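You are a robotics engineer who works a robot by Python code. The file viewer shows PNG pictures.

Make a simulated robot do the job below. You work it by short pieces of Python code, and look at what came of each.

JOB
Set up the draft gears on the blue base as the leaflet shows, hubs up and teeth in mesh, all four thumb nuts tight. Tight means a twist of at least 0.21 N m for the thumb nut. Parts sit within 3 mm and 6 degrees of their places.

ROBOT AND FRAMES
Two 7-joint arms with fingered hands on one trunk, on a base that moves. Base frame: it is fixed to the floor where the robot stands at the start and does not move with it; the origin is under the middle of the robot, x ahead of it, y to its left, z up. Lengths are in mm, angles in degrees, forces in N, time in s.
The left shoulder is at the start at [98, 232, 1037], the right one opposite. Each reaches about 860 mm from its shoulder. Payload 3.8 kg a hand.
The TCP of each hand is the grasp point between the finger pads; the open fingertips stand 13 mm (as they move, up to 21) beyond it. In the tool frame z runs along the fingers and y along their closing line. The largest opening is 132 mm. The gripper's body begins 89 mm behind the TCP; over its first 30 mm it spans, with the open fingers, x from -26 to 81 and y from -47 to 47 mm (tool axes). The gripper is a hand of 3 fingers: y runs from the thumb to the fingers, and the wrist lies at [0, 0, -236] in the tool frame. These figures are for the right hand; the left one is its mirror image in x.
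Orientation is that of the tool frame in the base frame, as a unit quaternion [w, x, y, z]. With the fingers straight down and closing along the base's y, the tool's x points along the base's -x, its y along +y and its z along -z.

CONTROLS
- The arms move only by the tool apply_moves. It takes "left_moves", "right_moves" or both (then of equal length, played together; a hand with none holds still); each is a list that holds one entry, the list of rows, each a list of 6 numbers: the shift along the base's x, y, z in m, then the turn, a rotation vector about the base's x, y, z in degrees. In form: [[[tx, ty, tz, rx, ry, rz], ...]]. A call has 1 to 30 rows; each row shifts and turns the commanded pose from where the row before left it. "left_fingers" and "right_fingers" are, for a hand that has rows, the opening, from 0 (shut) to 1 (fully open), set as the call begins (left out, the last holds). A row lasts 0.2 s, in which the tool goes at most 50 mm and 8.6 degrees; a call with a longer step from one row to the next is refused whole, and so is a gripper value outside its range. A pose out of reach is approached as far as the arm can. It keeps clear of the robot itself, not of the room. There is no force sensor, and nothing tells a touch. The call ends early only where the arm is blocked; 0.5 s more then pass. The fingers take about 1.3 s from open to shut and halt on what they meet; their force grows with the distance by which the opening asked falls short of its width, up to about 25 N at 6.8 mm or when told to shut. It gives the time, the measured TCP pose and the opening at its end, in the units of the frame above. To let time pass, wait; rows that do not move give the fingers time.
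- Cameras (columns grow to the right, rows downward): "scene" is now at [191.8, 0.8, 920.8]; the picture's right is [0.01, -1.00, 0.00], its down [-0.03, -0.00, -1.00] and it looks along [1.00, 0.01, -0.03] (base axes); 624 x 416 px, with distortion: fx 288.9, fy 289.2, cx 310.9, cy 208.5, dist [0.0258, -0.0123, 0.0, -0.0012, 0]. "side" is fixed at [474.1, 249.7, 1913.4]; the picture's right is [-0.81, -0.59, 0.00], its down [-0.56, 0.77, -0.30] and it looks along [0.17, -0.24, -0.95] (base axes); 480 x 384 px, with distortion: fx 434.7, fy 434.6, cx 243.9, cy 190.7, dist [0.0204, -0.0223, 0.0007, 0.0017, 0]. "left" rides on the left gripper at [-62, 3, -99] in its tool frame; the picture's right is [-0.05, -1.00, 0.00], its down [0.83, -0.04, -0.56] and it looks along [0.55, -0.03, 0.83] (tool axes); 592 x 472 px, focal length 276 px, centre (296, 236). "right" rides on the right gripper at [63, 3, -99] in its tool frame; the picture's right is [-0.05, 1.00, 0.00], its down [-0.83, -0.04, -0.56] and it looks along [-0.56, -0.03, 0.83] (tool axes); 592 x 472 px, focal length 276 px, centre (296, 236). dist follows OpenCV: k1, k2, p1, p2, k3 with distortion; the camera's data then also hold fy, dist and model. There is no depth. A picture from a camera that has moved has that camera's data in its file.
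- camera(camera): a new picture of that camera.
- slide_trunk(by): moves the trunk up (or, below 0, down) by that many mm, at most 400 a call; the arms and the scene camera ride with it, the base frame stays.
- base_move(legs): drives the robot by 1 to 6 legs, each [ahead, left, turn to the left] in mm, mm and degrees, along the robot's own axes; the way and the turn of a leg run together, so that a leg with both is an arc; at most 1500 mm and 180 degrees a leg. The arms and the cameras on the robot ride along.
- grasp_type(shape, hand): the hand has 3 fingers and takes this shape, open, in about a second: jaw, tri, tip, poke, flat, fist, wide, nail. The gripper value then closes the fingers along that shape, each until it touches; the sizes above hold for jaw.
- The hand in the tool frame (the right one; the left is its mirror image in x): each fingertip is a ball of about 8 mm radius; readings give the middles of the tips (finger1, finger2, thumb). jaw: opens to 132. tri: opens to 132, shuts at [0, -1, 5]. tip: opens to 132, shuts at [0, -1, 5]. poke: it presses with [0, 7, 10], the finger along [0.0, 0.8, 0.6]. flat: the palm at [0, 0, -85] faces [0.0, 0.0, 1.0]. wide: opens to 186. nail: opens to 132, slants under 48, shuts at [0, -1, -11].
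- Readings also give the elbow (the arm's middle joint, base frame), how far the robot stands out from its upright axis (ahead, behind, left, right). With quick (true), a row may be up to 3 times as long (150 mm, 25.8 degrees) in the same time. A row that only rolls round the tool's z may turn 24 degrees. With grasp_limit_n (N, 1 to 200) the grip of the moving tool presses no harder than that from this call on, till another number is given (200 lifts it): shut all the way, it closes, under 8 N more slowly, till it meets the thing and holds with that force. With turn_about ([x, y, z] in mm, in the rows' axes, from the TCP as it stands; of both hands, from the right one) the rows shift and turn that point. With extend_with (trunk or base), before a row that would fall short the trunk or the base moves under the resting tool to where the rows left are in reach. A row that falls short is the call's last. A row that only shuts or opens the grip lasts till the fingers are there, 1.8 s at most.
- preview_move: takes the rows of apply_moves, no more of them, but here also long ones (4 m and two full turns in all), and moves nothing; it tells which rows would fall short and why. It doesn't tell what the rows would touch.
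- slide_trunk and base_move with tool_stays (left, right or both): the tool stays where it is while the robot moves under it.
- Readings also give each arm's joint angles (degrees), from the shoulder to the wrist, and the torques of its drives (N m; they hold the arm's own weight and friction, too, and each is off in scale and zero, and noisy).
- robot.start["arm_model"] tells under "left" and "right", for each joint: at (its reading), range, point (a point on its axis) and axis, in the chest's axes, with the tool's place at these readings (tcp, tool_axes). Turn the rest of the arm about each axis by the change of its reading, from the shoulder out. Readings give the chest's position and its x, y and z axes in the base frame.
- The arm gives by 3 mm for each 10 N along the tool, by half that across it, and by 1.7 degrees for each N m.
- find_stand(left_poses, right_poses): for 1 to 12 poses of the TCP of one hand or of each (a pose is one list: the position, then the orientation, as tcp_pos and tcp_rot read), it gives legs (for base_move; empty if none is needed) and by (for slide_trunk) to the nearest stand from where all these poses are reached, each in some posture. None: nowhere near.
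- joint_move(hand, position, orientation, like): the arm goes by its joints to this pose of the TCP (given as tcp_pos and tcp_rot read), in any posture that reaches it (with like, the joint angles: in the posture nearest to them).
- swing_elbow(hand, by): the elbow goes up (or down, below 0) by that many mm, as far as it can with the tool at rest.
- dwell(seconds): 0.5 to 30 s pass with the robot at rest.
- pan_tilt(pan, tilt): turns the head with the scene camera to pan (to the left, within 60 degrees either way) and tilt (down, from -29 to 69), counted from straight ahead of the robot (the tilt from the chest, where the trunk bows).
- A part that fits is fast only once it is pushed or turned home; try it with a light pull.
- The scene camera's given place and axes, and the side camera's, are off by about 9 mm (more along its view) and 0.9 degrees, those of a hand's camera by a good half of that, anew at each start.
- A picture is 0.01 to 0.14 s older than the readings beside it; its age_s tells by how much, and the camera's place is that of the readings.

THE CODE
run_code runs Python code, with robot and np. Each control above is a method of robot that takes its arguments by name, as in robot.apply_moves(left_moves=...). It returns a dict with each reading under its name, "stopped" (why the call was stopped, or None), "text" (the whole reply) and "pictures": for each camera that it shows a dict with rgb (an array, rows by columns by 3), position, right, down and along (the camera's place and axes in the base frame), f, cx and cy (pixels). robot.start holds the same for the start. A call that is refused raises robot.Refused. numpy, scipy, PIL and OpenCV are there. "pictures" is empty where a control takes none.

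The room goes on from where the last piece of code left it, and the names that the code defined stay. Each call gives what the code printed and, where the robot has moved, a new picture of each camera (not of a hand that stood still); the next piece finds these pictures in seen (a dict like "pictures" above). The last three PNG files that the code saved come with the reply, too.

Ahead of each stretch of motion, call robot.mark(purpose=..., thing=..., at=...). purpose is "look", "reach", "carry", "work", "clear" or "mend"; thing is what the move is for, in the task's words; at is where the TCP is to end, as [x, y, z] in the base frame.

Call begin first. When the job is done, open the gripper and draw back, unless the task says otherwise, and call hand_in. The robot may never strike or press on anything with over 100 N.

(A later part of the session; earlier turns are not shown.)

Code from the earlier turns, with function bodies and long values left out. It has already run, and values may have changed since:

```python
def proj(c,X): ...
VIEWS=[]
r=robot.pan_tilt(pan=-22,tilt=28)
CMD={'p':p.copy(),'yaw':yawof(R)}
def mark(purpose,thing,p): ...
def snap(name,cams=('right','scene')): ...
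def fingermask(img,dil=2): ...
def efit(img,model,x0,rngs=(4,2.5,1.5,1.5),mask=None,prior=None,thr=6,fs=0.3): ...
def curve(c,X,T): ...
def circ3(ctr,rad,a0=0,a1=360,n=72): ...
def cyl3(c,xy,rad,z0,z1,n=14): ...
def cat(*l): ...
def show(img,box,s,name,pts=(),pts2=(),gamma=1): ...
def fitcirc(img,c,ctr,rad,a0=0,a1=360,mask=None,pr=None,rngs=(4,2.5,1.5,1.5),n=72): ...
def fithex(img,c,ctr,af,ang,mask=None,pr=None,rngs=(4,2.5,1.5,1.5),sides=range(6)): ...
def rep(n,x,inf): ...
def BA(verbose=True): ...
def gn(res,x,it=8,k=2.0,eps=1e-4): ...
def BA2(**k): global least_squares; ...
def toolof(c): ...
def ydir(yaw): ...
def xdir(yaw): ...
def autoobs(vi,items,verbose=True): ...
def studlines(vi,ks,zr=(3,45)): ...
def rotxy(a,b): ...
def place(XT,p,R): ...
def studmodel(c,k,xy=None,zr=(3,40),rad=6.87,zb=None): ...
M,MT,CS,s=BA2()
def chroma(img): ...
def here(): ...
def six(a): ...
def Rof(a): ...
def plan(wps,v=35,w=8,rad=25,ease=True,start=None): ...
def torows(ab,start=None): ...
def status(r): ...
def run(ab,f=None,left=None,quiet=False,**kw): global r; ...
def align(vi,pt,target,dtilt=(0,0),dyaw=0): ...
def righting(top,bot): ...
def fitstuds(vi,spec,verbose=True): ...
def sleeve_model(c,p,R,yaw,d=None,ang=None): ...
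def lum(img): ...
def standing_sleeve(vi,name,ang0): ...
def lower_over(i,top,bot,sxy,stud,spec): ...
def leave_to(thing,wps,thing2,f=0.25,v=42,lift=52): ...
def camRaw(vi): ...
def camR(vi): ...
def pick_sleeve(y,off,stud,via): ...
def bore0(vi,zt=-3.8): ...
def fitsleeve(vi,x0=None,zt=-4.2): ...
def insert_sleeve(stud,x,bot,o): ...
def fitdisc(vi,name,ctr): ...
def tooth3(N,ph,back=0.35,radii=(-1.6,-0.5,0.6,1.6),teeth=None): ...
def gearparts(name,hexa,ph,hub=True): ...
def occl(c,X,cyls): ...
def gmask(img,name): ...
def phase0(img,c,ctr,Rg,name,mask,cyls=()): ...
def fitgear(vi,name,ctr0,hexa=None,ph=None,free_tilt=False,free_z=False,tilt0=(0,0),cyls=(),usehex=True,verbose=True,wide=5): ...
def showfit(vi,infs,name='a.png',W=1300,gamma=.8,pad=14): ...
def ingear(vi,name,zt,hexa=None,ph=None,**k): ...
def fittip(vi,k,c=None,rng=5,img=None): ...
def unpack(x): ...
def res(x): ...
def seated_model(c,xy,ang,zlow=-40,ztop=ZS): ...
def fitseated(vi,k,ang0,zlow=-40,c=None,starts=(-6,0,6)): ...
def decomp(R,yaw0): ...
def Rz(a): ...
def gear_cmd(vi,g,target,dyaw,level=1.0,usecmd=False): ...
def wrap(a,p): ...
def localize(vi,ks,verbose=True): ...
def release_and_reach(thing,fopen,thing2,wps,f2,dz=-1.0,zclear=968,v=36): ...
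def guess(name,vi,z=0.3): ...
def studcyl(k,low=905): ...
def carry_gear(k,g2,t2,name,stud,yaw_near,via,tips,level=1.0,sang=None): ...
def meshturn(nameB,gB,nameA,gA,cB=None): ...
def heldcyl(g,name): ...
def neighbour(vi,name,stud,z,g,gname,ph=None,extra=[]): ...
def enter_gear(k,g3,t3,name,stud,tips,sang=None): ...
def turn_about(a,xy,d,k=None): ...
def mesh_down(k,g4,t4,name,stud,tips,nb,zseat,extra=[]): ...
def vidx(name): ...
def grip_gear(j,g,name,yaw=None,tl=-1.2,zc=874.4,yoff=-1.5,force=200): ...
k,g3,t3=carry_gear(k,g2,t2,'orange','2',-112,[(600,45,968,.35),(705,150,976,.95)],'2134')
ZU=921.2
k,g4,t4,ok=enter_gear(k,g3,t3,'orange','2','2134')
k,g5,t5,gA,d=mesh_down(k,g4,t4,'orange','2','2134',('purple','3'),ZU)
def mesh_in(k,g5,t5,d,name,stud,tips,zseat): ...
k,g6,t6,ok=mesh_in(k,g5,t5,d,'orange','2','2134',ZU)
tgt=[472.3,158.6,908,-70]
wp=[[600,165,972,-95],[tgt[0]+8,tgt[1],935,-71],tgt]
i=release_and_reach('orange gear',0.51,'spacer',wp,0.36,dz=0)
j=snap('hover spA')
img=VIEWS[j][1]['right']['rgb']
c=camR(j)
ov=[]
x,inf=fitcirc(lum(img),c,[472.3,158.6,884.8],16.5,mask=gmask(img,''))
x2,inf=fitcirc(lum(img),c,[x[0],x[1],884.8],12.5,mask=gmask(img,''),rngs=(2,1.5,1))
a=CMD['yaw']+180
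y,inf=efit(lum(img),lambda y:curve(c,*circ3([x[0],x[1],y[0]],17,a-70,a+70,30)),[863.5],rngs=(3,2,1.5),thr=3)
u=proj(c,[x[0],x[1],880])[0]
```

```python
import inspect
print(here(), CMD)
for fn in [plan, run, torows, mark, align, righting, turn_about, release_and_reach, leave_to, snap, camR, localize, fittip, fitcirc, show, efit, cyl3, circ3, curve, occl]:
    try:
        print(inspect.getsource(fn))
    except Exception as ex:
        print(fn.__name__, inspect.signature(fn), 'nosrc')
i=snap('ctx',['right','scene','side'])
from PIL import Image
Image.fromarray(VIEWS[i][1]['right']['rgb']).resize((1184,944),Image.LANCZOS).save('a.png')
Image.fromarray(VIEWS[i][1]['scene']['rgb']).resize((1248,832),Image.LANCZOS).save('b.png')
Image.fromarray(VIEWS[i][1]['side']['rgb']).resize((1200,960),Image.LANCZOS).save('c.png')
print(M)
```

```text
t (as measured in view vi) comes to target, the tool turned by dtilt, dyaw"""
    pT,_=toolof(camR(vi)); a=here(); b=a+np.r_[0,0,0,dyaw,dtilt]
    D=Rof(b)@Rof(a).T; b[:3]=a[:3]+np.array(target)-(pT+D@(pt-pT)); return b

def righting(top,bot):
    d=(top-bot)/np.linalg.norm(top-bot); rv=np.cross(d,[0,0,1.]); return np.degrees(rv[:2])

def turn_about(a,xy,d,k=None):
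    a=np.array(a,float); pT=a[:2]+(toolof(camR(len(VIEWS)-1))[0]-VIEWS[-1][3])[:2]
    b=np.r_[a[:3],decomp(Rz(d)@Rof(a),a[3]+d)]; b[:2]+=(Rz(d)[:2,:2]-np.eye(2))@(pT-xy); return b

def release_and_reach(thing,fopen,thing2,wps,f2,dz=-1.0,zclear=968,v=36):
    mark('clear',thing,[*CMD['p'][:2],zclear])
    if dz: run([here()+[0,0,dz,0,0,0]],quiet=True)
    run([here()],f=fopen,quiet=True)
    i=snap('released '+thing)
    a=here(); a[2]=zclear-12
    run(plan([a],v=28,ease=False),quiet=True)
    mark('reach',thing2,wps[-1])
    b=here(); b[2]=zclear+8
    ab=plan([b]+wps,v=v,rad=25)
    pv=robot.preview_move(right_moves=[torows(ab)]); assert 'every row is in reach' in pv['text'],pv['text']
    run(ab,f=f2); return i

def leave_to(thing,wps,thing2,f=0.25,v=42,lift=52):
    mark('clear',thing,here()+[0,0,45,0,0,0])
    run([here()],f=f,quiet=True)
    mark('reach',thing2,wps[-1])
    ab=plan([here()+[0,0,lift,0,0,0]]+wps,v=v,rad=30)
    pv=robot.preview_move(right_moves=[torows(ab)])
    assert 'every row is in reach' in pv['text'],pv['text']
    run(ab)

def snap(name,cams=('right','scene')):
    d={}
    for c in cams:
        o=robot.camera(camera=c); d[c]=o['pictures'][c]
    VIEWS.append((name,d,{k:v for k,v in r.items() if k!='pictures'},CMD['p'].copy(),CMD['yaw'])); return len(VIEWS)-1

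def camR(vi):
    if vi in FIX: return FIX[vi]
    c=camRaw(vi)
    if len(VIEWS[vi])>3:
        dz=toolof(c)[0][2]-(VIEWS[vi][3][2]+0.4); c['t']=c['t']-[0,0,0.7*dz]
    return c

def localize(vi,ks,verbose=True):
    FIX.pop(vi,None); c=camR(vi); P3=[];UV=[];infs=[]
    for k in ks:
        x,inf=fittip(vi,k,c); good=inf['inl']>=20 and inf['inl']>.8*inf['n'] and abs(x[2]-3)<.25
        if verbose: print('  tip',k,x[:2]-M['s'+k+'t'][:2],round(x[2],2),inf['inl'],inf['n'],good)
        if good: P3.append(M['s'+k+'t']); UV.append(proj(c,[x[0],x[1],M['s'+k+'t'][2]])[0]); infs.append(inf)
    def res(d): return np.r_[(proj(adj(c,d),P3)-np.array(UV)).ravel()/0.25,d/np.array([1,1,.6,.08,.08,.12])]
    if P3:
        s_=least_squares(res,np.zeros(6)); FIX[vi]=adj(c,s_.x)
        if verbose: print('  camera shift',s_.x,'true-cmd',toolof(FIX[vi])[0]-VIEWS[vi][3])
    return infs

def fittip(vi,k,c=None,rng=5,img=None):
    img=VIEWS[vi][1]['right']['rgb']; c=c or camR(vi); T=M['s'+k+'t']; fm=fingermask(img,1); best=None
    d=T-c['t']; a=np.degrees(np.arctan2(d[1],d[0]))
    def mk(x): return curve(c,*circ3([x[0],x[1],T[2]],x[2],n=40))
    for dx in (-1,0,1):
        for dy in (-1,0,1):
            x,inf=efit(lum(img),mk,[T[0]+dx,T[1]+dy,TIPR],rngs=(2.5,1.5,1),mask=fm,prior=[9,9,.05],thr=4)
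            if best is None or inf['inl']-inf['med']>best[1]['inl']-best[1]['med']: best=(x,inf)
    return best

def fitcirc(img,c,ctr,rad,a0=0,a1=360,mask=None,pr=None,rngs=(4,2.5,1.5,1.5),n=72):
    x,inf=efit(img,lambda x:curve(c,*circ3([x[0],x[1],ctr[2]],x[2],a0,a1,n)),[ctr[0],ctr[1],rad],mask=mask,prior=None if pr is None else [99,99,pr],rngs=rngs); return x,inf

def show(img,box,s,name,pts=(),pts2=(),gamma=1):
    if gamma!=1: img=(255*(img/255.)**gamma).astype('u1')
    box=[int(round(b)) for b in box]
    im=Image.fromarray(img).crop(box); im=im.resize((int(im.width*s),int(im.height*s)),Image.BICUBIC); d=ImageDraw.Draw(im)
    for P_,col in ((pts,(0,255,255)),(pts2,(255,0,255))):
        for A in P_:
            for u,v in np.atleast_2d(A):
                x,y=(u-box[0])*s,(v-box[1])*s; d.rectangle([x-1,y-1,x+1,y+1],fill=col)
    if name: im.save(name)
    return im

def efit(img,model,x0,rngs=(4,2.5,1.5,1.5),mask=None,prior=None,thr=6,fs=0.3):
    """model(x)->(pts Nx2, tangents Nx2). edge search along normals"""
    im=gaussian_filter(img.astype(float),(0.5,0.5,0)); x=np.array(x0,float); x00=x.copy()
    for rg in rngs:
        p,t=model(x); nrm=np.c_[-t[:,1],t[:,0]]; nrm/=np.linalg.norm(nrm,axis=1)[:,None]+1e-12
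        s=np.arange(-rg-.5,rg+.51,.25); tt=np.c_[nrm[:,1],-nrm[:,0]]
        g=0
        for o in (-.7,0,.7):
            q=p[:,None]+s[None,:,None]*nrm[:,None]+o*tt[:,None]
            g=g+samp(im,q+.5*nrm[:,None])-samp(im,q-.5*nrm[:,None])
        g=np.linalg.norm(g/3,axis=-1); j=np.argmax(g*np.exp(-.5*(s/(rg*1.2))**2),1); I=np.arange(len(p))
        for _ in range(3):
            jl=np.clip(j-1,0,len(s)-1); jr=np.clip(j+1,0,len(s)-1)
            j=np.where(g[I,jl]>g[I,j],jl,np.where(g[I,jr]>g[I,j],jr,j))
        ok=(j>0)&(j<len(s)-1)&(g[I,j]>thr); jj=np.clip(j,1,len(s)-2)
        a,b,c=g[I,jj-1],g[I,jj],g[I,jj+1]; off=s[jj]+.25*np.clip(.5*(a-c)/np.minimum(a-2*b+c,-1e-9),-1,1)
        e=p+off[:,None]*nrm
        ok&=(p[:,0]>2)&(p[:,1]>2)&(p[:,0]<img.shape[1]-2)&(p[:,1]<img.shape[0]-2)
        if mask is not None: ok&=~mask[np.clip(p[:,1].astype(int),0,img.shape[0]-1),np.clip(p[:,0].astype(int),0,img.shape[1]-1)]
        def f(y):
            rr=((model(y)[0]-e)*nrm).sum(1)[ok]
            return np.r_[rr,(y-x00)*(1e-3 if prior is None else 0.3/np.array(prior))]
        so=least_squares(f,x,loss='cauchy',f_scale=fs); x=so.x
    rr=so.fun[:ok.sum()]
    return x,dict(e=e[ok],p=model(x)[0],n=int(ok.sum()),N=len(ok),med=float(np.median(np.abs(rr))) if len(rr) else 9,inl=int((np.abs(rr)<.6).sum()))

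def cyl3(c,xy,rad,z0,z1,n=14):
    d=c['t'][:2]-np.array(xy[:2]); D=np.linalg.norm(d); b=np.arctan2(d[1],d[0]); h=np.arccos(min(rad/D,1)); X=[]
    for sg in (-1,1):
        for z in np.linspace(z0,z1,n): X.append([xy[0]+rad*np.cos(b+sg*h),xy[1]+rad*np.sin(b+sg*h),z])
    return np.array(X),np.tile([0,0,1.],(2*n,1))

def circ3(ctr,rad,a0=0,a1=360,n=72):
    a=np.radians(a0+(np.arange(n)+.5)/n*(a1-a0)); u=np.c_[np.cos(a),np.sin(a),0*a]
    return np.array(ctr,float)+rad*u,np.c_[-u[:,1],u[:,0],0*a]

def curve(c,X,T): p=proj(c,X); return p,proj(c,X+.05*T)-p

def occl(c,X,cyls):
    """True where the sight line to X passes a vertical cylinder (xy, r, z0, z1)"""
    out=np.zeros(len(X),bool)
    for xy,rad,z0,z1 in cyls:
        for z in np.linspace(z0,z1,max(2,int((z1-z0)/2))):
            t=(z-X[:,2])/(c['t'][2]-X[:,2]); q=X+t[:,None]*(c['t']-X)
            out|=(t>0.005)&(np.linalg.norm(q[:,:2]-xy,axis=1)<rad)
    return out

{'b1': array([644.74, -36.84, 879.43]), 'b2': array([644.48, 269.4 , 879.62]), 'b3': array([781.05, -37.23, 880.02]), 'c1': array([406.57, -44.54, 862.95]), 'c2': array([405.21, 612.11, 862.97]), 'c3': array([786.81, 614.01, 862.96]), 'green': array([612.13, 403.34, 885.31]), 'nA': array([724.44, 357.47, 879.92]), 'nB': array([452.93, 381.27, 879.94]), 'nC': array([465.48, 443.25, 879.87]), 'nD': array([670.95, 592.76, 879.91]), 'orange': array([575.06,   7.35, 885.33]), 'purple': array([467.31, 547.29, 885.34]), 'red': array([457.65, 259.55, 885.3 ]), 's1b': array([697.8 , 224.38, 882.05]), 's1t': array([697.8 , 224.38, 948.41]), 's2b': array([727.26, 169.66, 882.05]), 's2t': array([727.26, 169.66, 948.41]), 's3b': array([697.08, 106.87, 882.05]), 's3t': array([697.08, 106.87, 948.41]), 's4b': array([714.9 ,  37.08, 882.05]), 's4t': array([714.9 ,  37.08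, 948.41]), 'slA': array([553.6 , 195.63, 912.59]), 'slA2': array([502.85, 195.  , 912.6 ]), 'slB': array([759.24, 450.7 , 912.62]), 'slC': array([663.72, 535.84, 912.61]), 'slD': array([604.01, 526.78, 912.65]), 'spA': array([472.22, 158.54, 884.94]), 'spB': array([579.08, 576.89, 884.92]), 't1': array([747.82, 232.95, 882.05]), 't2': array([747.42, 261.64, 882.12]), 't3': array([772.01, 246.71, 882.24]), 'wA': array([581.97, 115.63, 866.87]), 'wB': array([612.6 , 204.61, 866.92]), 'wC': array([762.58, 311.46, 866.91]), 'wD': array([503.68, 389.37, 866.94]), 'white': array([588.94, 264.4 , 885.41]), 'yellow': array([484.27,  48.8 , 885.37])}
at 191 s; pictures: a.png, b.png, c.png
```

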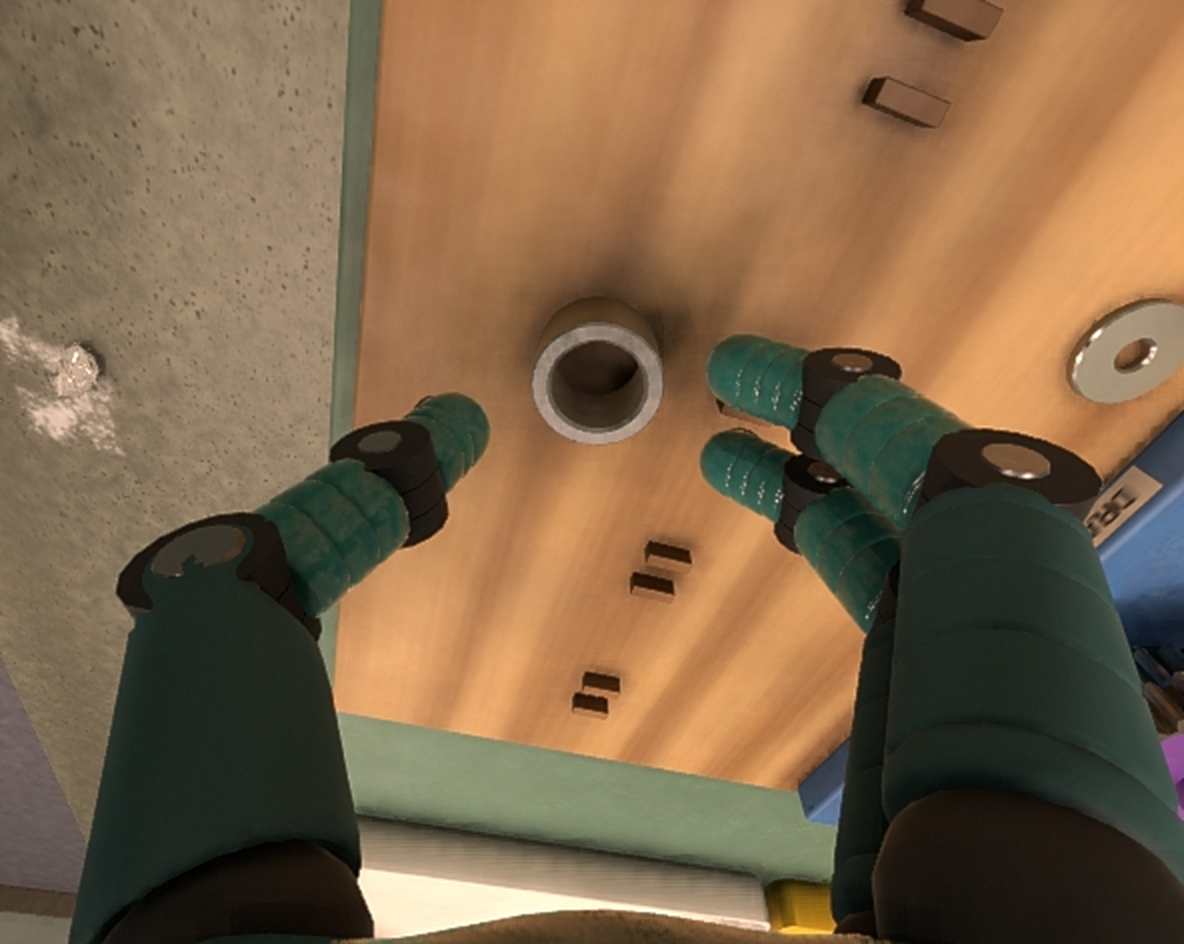

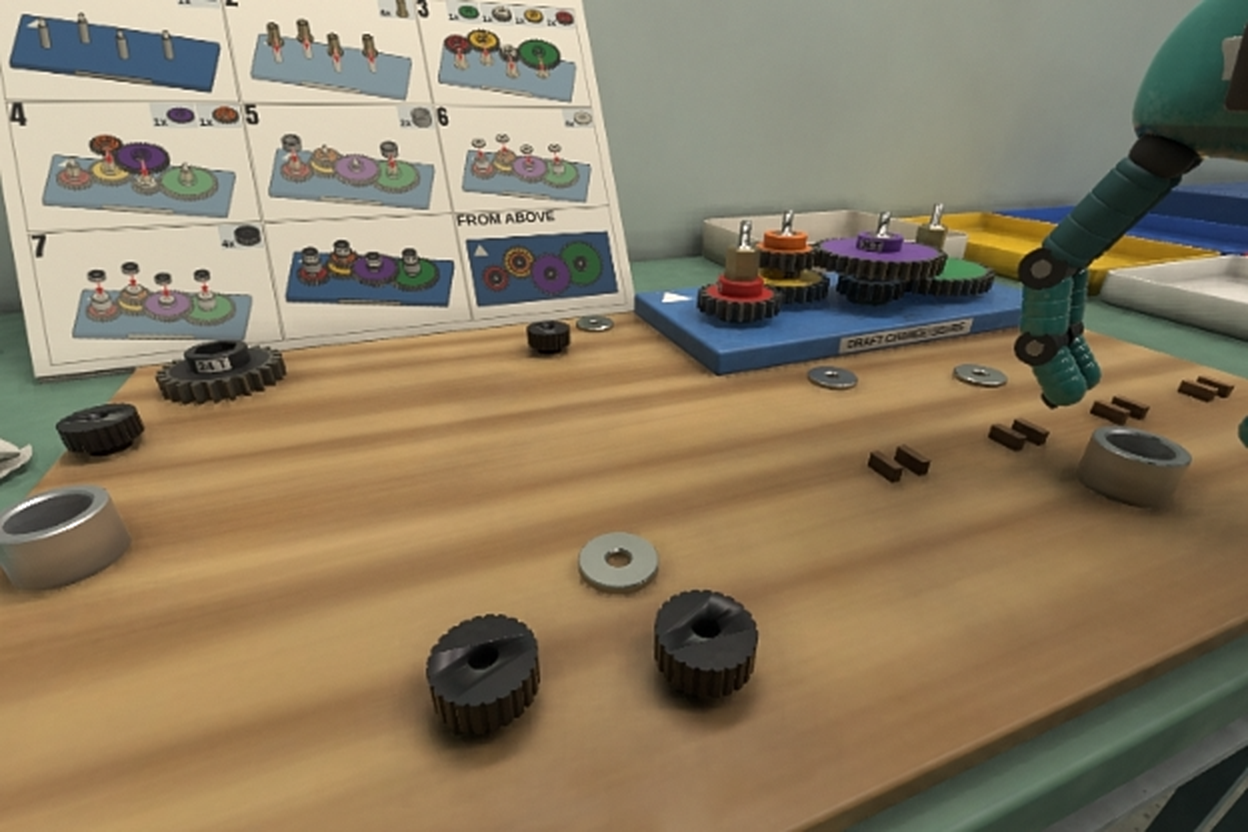

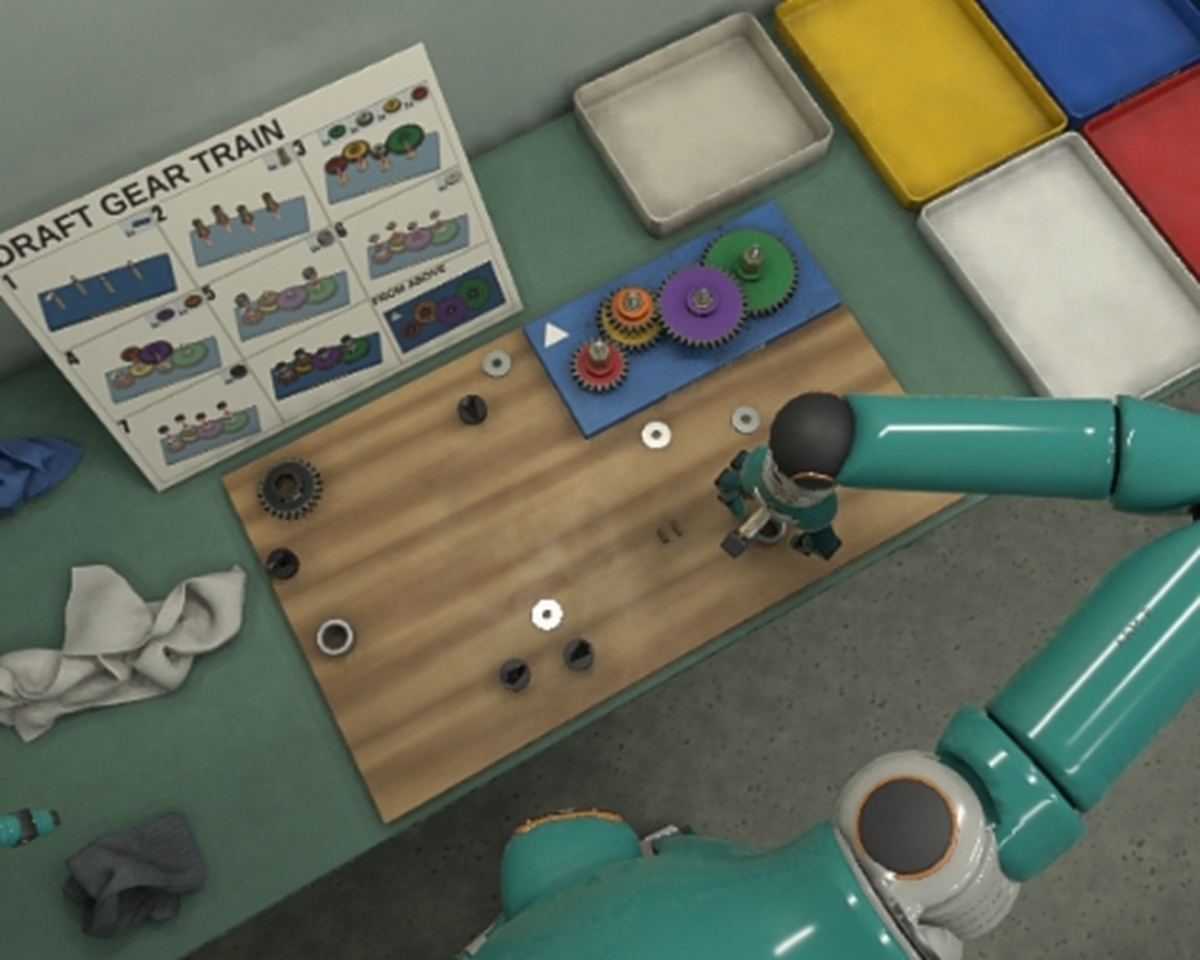

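```python
print(here(), CMD)
print(r['text'])
```

```text
[472.3 158.6 908.  -70.    0.    0. ] {'p': array([472.3, 158.6, 908. ]), 'yaw': -70.0, 't': array([0., 0.])}
time_s: 191.0
left_tcp_pos: [795.1, 543.8, 1169.6]
left_tcp_rot: [0.002, 0.217, 0.976, -0.002]
left_width: 131.9
left_shape: jaw
left_fingertips: [[-11.5, 74.3, 4.5], [11.8, 73.8, 4.5], [-0.2, -74.8, 3.9]]
left_joint angles: [122.5, 99.8, -69.7, 112.3, -58.4, 111.2, -43.5]
left_joint torques: [8.09, -0.54, 4.87, -0.69, 0.23, -0.26, -0.16]
left_elbow: [686.2, 794.5, 1283.1]
right_tcp_pos: [494.0, -57.7, 909.6]
right_tcp_rot: [-0.001, 0.737, 0.676, -0.001]
right_width: 46.5
right_shape: jaw
right_fingertips: [[11.5, 31.7, 4.6], [-12.4, 31.6, 6.1], [0.1, -33.1, 4.2]]
right_joint angles: [77.8, 101.4, -68.1, 134.7, 93.7, -74.5, 33.4]
right_joint torques: [6.8, 6.59, 6.13, -0.2, 0.1, 0.02, -0.11]
right_elbow: [229.5, -168.2, 1223.6]
right joints allow a turn about the tool's z of: [130.0, -200.0]
trunk travel left (down, up): [-443.0, 38.0]
robot x, y, heading: [331.5, 379.3, -25.2]
stands out: [439.0, 280.0, 595.0, 618.0]
chest position: [343.3, 376.5, 1148.3]
chest axes: [[0.8691, -0.4057, -0.2829], [0.423, 0.9061, 0.0], [0.2563, -0.1196, 0.9592]]
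head pan, tilt: [-21.9, 28.0]
at 191 s; pictures: none, as the robot has not moved
```

```python
j=len(VIEWS)-1
c=camR(j); img=VIEWS[j][1]['right']['rgb']
x,inf=fitcirc(lum(img),c,[471.8,159.5,884.8],16.4); print(x,inf['inl'],inf['n'],toolof(c)[0])
pT=toolof(c)[0]
g=np.r_[here()[:2]+(x[:2]-pT[:2])-0.3*ydir(-70)[:2],883.0,-70,0,0]
print(g)
mark('reach','spacer',g)
run(plan([g],v=14),f=0.31)
run([here()]*3,f=0,grasp_limit_n=10)
i=snap('grip spA')
print(r['right_fingertips'])
show(VIEWS[i][1]['right']['rgb'],(180,120,420,330),4.5,'a.png')
```

```text
[471.81 159.57  16.39] 66 72 [471.97 159.32 908.39]
[471.85 158.75 883.   -70.     0.     0.  ]
t 192.2 stopped None | cmd [471.85 158.75 883.   -70.     0.     0.  ] | err [ 0.38 -0.9   0.5 ] rot err [-0.06  0.15  0.19] | w 41.0 [[12.1, 27.8, 5.1], [-12.3, 29.2, 5.5], [-0.1, -28.2, 4.3]] 
  q [75.0, 99.5, -69.6, 134.1, 89.7, -72.1, 34.4] tq [7.14, 8.02, 6.15, 0.5, 0.06, 0.13, -0.1] chest z 1148.3
t 193.8 stopped None | cmd [471.85 158.75 883.   -70.     0.     0.  ] | err [ 0.34 -1.03  0.7 ] rot err [-0.06  0.15  0.19] | w 26.2 [[11.6, 21.7, 4.5], [-11.8, 22.3, 4.9], [-0.5, -20.9, 4.4]] 
  q [75.0, 99.6, -69.6, 134.2, 89.7, -72.1, 34.4] tq [7.14, 7.17, 5.99, 0.21, 0.12, 0.06, -0.16] chest z 1148.3
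[[11.6, 21.7, 4.5], [-11.8, 22.3, 4.9], [-0.5, -20.9, 4.4]]
at 194 s; pictures: scene, right, side, a.png
```

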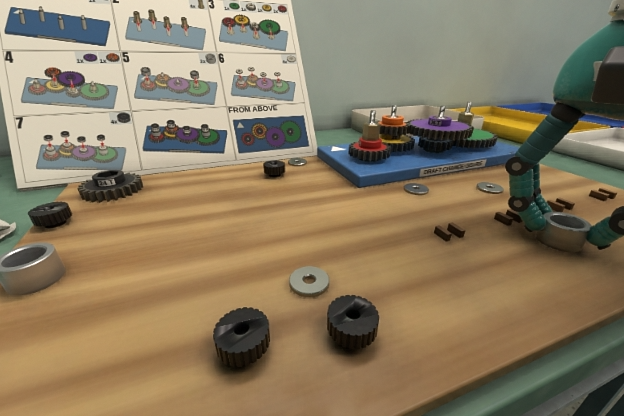

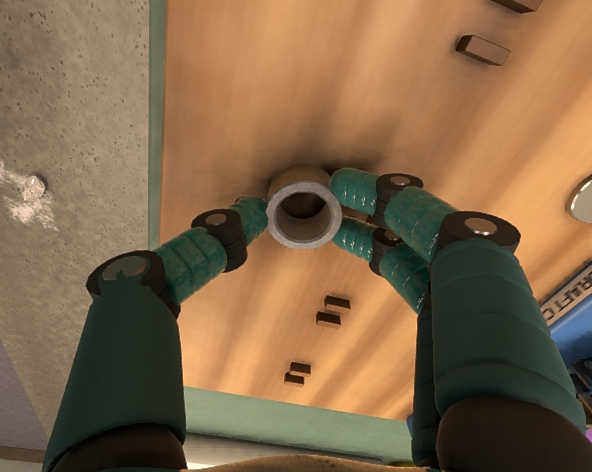

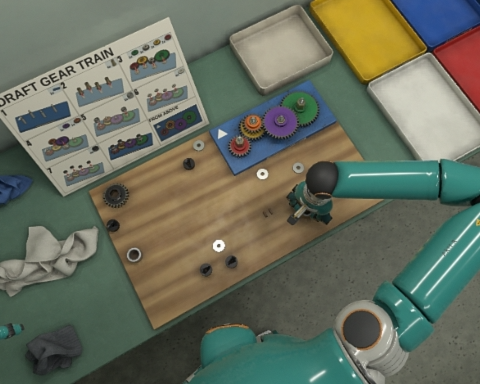

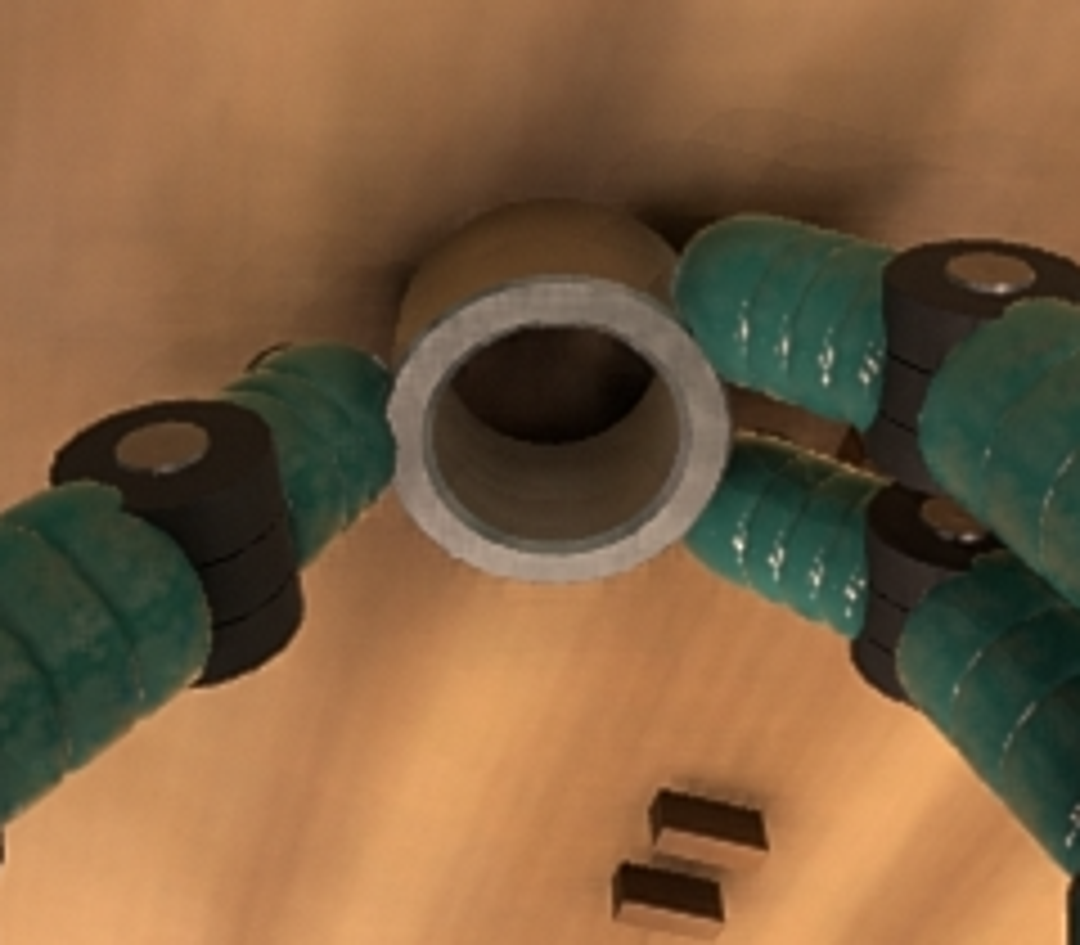

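```python
S4=M['s4t']
hov=np.r_[S4[:2],972.5,-76,0,0]
mark('carry','spacer',np.r_[S4[:2],929])
a=here()
ab=[a+[0,0,z,0,0,0] for z in (1.5,5,12)]
ab=np.vstack([ab,plan([np.r_[a[:2]+[20,-10],945,-71,0,0],np.r_[650,65,985,-75,0,0],np.r_[S4[:2],985,-76,0,0],hov],v=38,rad=35,start=ab[-1])])
pv=robot.preview_move(right_moves=[torows(ab)]); assert 'every row is in reach' in pv['text'],pv['text']
run(ab)
i=snap('spA over s4')
localize(i,'1234')
show(VIEWS[i][1]['right']['rgb'],(180,100,420,330),4.5,'a.png')
```

```text
t 196.8 stopped None | cmd [714.9   37.08 972.5  -76.     0.     0.  ] | err [ 0.76 -1.08 -0.2 ] rot err [0.05 0.1  0.43] | w 25.4 [[11.6, 21.7, 4.5], [-11.8, 22.3, 4.9], [-0.5, -20.9, 4.4]] 
  q [94.5, 73.5, -70.7, 60.5, 96.1, -92.7, -5.5] tq [14.12, 7.45, 6.57, -0.03, 0.01, 0.18, -0.11] chest z 1147.0
  tip 1 [-1. -1.] 3.0 0 0 False
  tip 2 [-1. -1.] 3.0 0 0 False
  tip 3 [ 1.27 -0.47] 3.04 29 29 True
  tip 4 [ 1.49 -0.83] 2.84 24 24 True
  camera shift [-1.28  0.49 -0.57  0.02  0.02 -0.05] true-cmd [-0.37 -1.35 -0.3 ]
at 197 s; pictures: scene, right, side, a.png
```

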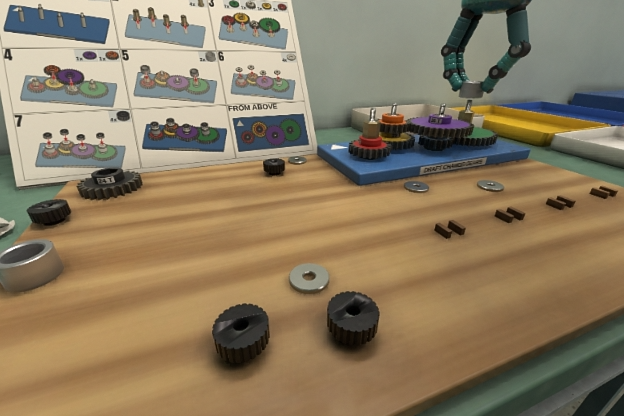

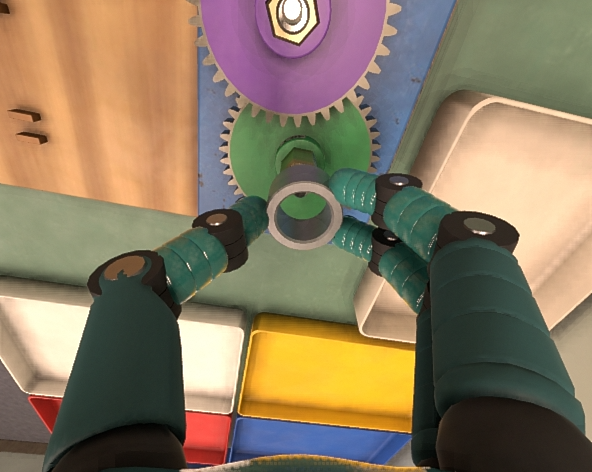

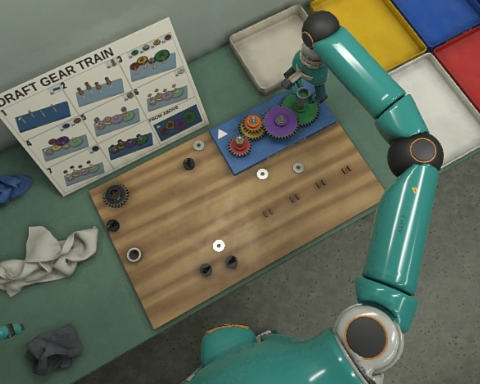

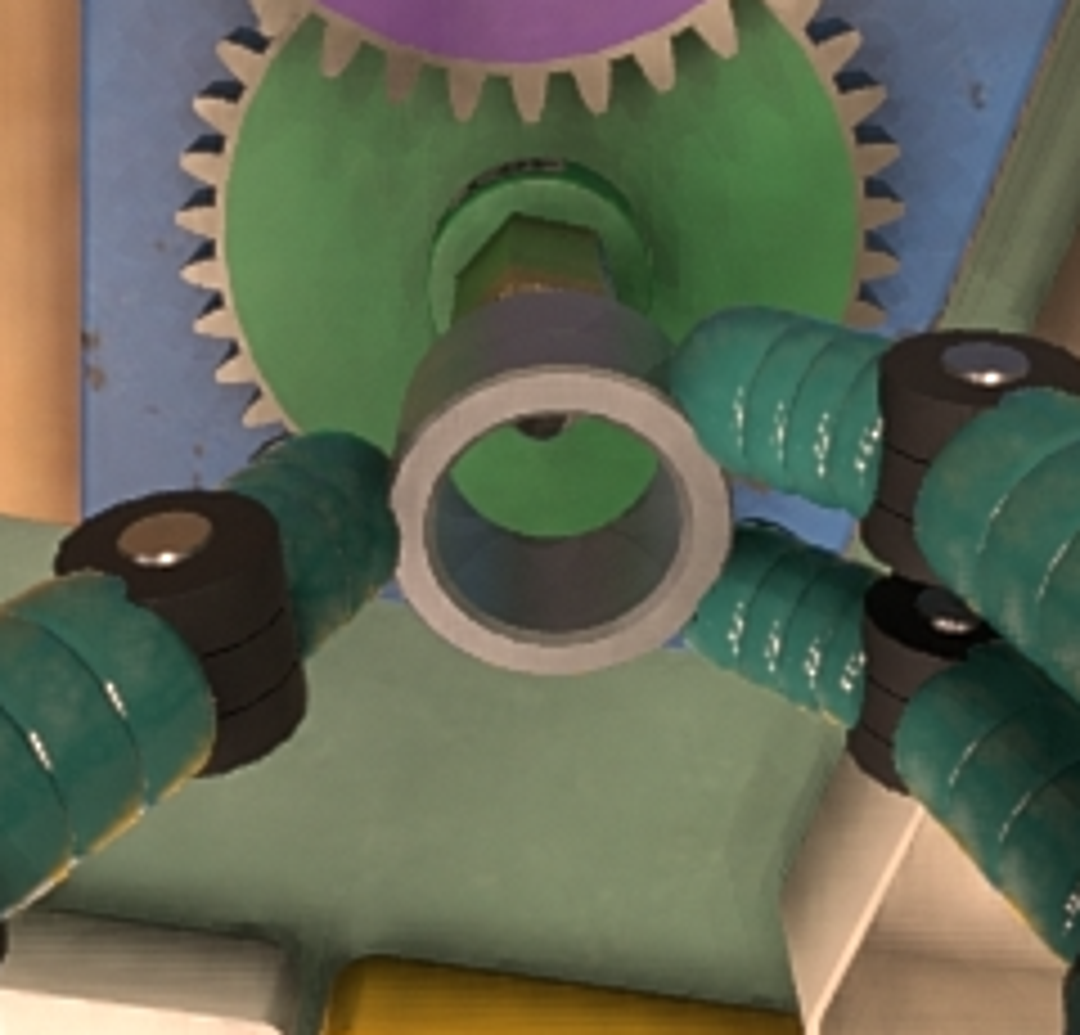

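```python
def ring(ctr,rad,ax,a0=0,a1=360,n=60):
    X,T=circ3([0,0,0],rad,a0,a1,n); R=rotxy(*ax); return X@R.T+ctr,T@R.T
def fitspacer(vi,x0,H=21.6,rb=12.1):
    c=camR(vi); img=VIEWS[vi][1]['right']['rgb']; fm=fingermask(img,1)
    d=c['t'][:2]-np.array(x0[:2]); a=np.degrees(np.arctan2(d[1],d[0]))
    def parts(x):
        R=rotxy(x[3],x[4]); top=x[:3]; dn=-R[:,2]
        return [ring(top,16.4,x[3:5],a+100,a+260,40),ring(top,16.4,x[3:5],a-70,a+70,30),ring(top,12.9,x[3:5],a-60,a+60,30),ring(top+dn*(H-.8),x[5],x[3:5],a+125,a+235,30),ring(top+dn*(H-.6),17,x[3:5],a-60,a+35,24)]
    x,inf=efit(lum(img),lambda x:curve(c,*cat(*parts(x))),[*x0,0,0,rb],rngs=(3,2,1.5,1),mask=fm,prior=[9,9,2,5,5,.3],thr=3)
    R=rotxy(x[3],x[4]); bot=x[:3]-R[:,2]*H
    return x,bot,inf
# reference: the same fit on the standing spacer
k=vidx('grip spA'); x,bot,inf=fitspacer(k,[472.5,160,884.8]); print('grip',x,bot,inf['inl'],inf['n'],inf['med'],toolof(camR(k))[0])
k=vidx('hover spA'); x,bot,inf=fitspacer(k,[471.8,159.5,884.8]); print('hover',x,bot,inf['inl'],inf['n'],inf['med'],toolof(camR(k))[0])
pT,RT=toolof(camR(i))
x,bot,inf=fitspacer(i,pT+[1.5,0.5,1.6]); print('now',x,bot,inf['inl'],inf['n'],inf['med'],pT, S4)
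showfit(i,[inf],'a.png')
c=camR(i); img=VIEWS[i][1]['right']['rgb']
d=c['t'][:2]-S4[:2]; a=np.degrees(np.arctan2(d[1],d[0]))
xh,ih=fitcirc(lum(img),c,[*S4[:2],909.2],16.4,a-80,a+80,pr=.2,rngs=(3,2,1.5)); print('hub',xh,ih['inl'],ih['n'])
show(img,(240,130,370,260),8,'b.png',[ih['p'],proj(c,circ3(S4,3)[0])])
```

```text
grip [474.5  160.37 885.01  -0.68   0.5   12.03] [474.31 160.11 863.41] 122 135 0.10303411554823456 [472.8  159.17 883.72]
hover [471.82 159.61 884.95   0.17   1.13  12.35] [471.39 159.68 863.36] 136 153 0.14322326460109588 [471.97 159.32 908.39]
now [716.55  36.79 973.55  -1.21   0.44  11.93] [716.39  36.33 951.95] 134 135 0.08360883389320858 [714.53  35.73 972.2 ] [714.9   37.08 948.41]
hub [714.81  37.66  15.32] 68 72
at 197 s; pictures: a.png, b.png
```

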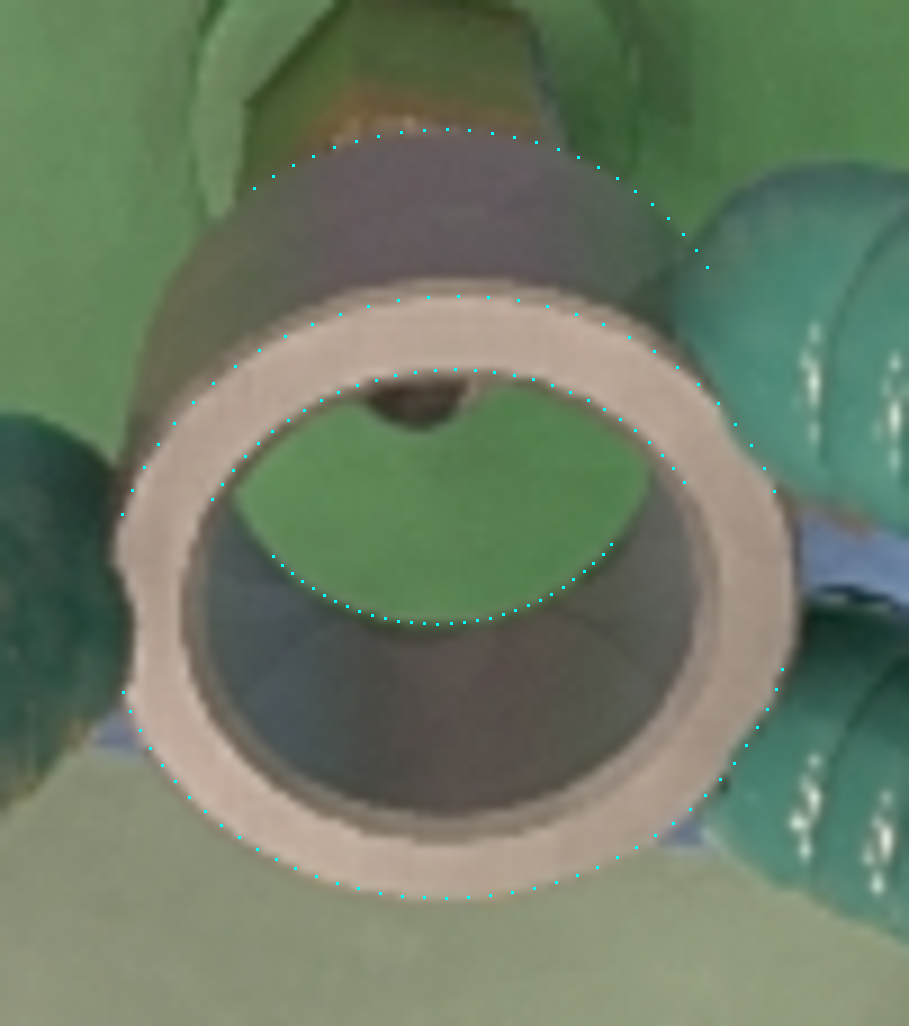

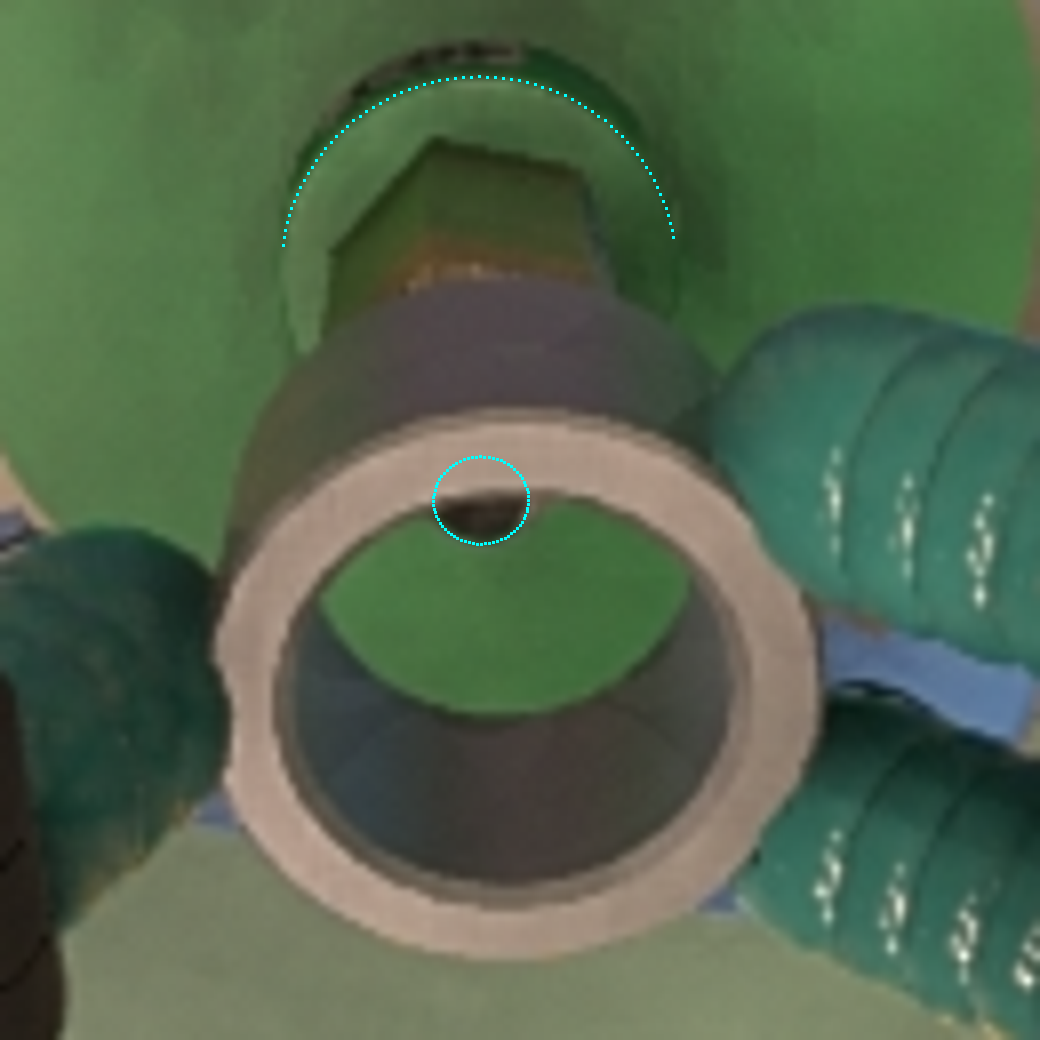

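```python
b=align(i,bot,[*S4[:2],934.5],dtilt=(0.4,0))
print(b)
run(plan([b],v=10))
i=snap('spA above sleeve')
localize(i,'34')
pT,RT=toolof(camR(i))
x,bot,inf=fitspacer(i,pT+[2,1,1.4]); print('now',x,bot,inf['inl'],inf['n'],inf['med'],pT, S4)
xt,it=fittip(i,'4'); print('tip',xt)
showfit(i,[inf,it],'a.png')
```

```text
[713.41  37.69 955.04 -76.     0.4    0.  ]
t 198.1 stopped None | cmd [713.41  37.69 955.04 -76.     0.4    0.  ] | err [0.47 0.9  0.66] rot err [-0.03 -0.3  -0.15] | w 25.4 [[11.6, 21.7, 4.5], [-11.8, 22.3, 4.9], [-0.5, -20.9, 4.4]] 
  q [92.3, 73.9, -70.4, 62.3, 96.3, -90.5, -4.1] tq [14.12, 6.83, 6.63, 0.16, 0.07, 0.17, -0.12] chest z 1147.1
  tip 3 [1.03 0.43] 3.06 31 31 True
  tip 4 [1.04 0.73] 2.92 39 39 True
  camera shift [-1.01 -0.45  0.39 -0.01  0.01 -0.04] true-cmd [-0.17 -0.14  1.07]
now [715.24  38.65 957.71  -0.55   0.25  12.01] [715.14  38.44 936.12] 133 136 0.08607947319487347 [713.24  37.54 956.11] [714.9   37.08 948.41]
tip [714.92  37.12   2.93]
at 198 s; pictures: scene, right, side, a.png
```

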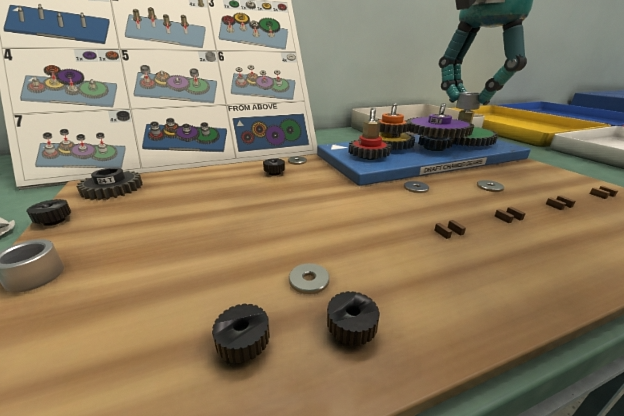

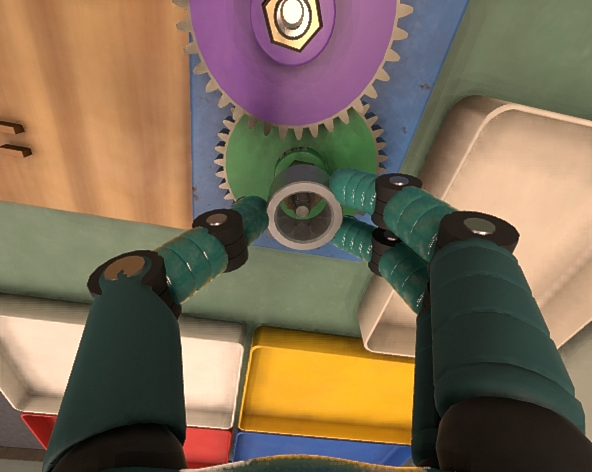

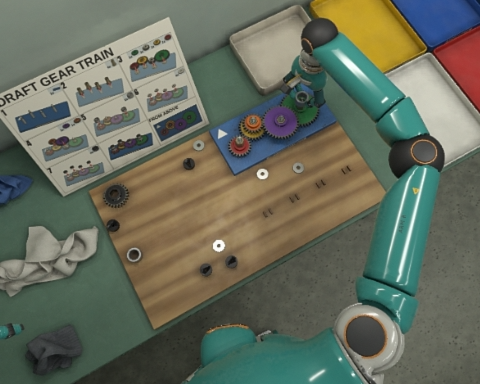

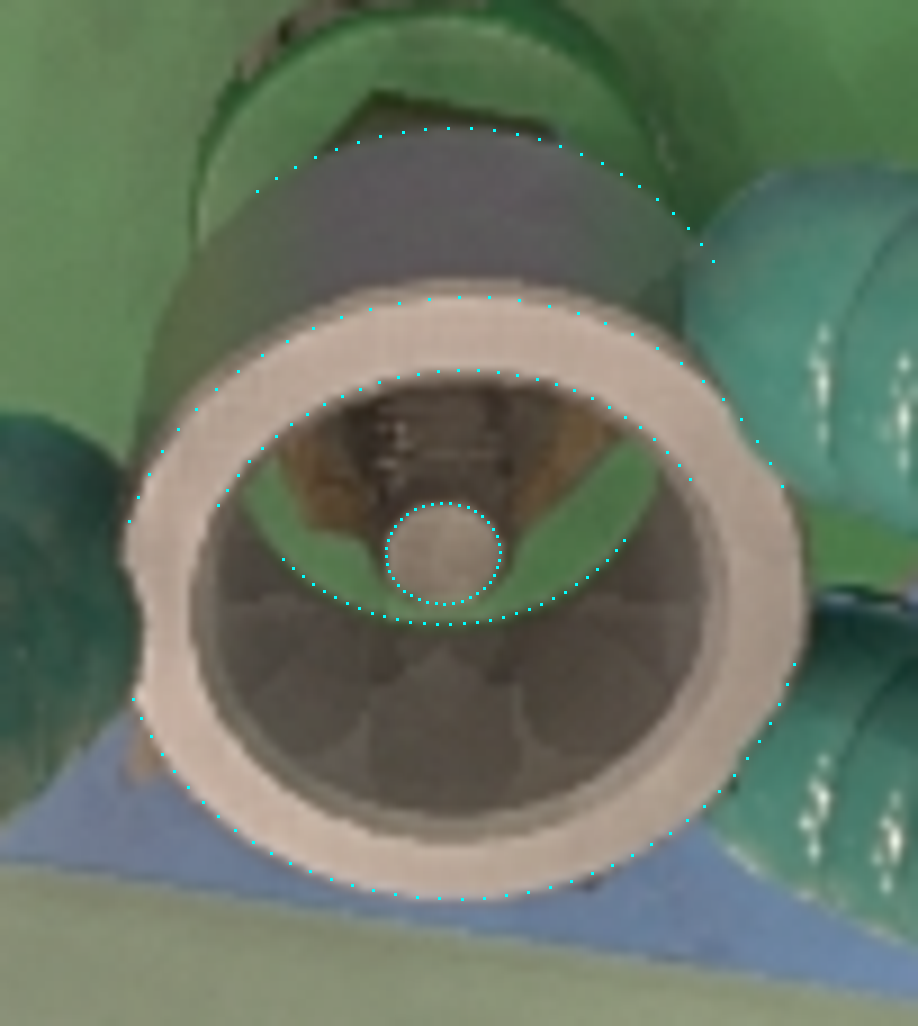

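```python
b=align(i,bot,[S4[0],S4[1]+0.2,933.0])
e=b.copy(); e[2]-=8
run(np.vstack([[b],plan([e],v=3,ease=False,start=b)]))
i=snap('spA entering')
localize(i,'34')
pT,RT=toolof(camR(i))
x,bot,inf=fitspacer(i,pT+[2,1,1.4]); print('now',x,bot,inf['inl'],inf['n'],inf['med'],pT,x[:3]-pT)
showfit(i,[inf],'a.png')
```

```text
t 199.1 stopped None | cmd [713.17  36.52 943.93 -76.     0.4    0.  ] | err [0.78 0.99 1.27] rot err [-0.03 -0.3  -0.15] | w 25.4 [[11.6, 21.7, 4.5], [-11.8, 22.3, 4.9], [-0.5, -20.9, 4.4]] 
  q [91.0, 73.7, -70.4, 62.5, 96.1, -89.3, -4.1] tq [14.46, 7.41, 6.66, 0.18, 0.07, 0.12, -0.1] chest z 1147.0
  tip 3 [ 0.1  -1.22] 3.38 22 26 False
  tip 4 [-0.06  0.41] 3.0 40 40 True
  camera shift [ 0.05 -0.34  0.07 -0.01 -0.   -0.  ] true-cmd [-0.23  0.14  0.46]
now [714.95  37.72 945.87  -0.81  -0.17  11.49] [715.02  37.42 924.27] 120 124 0.11429700323021101 [712.93  36.67 944.39] [2.02 1.06 1.48]
at 199 s; pictures: scene, right, side, a.png
```

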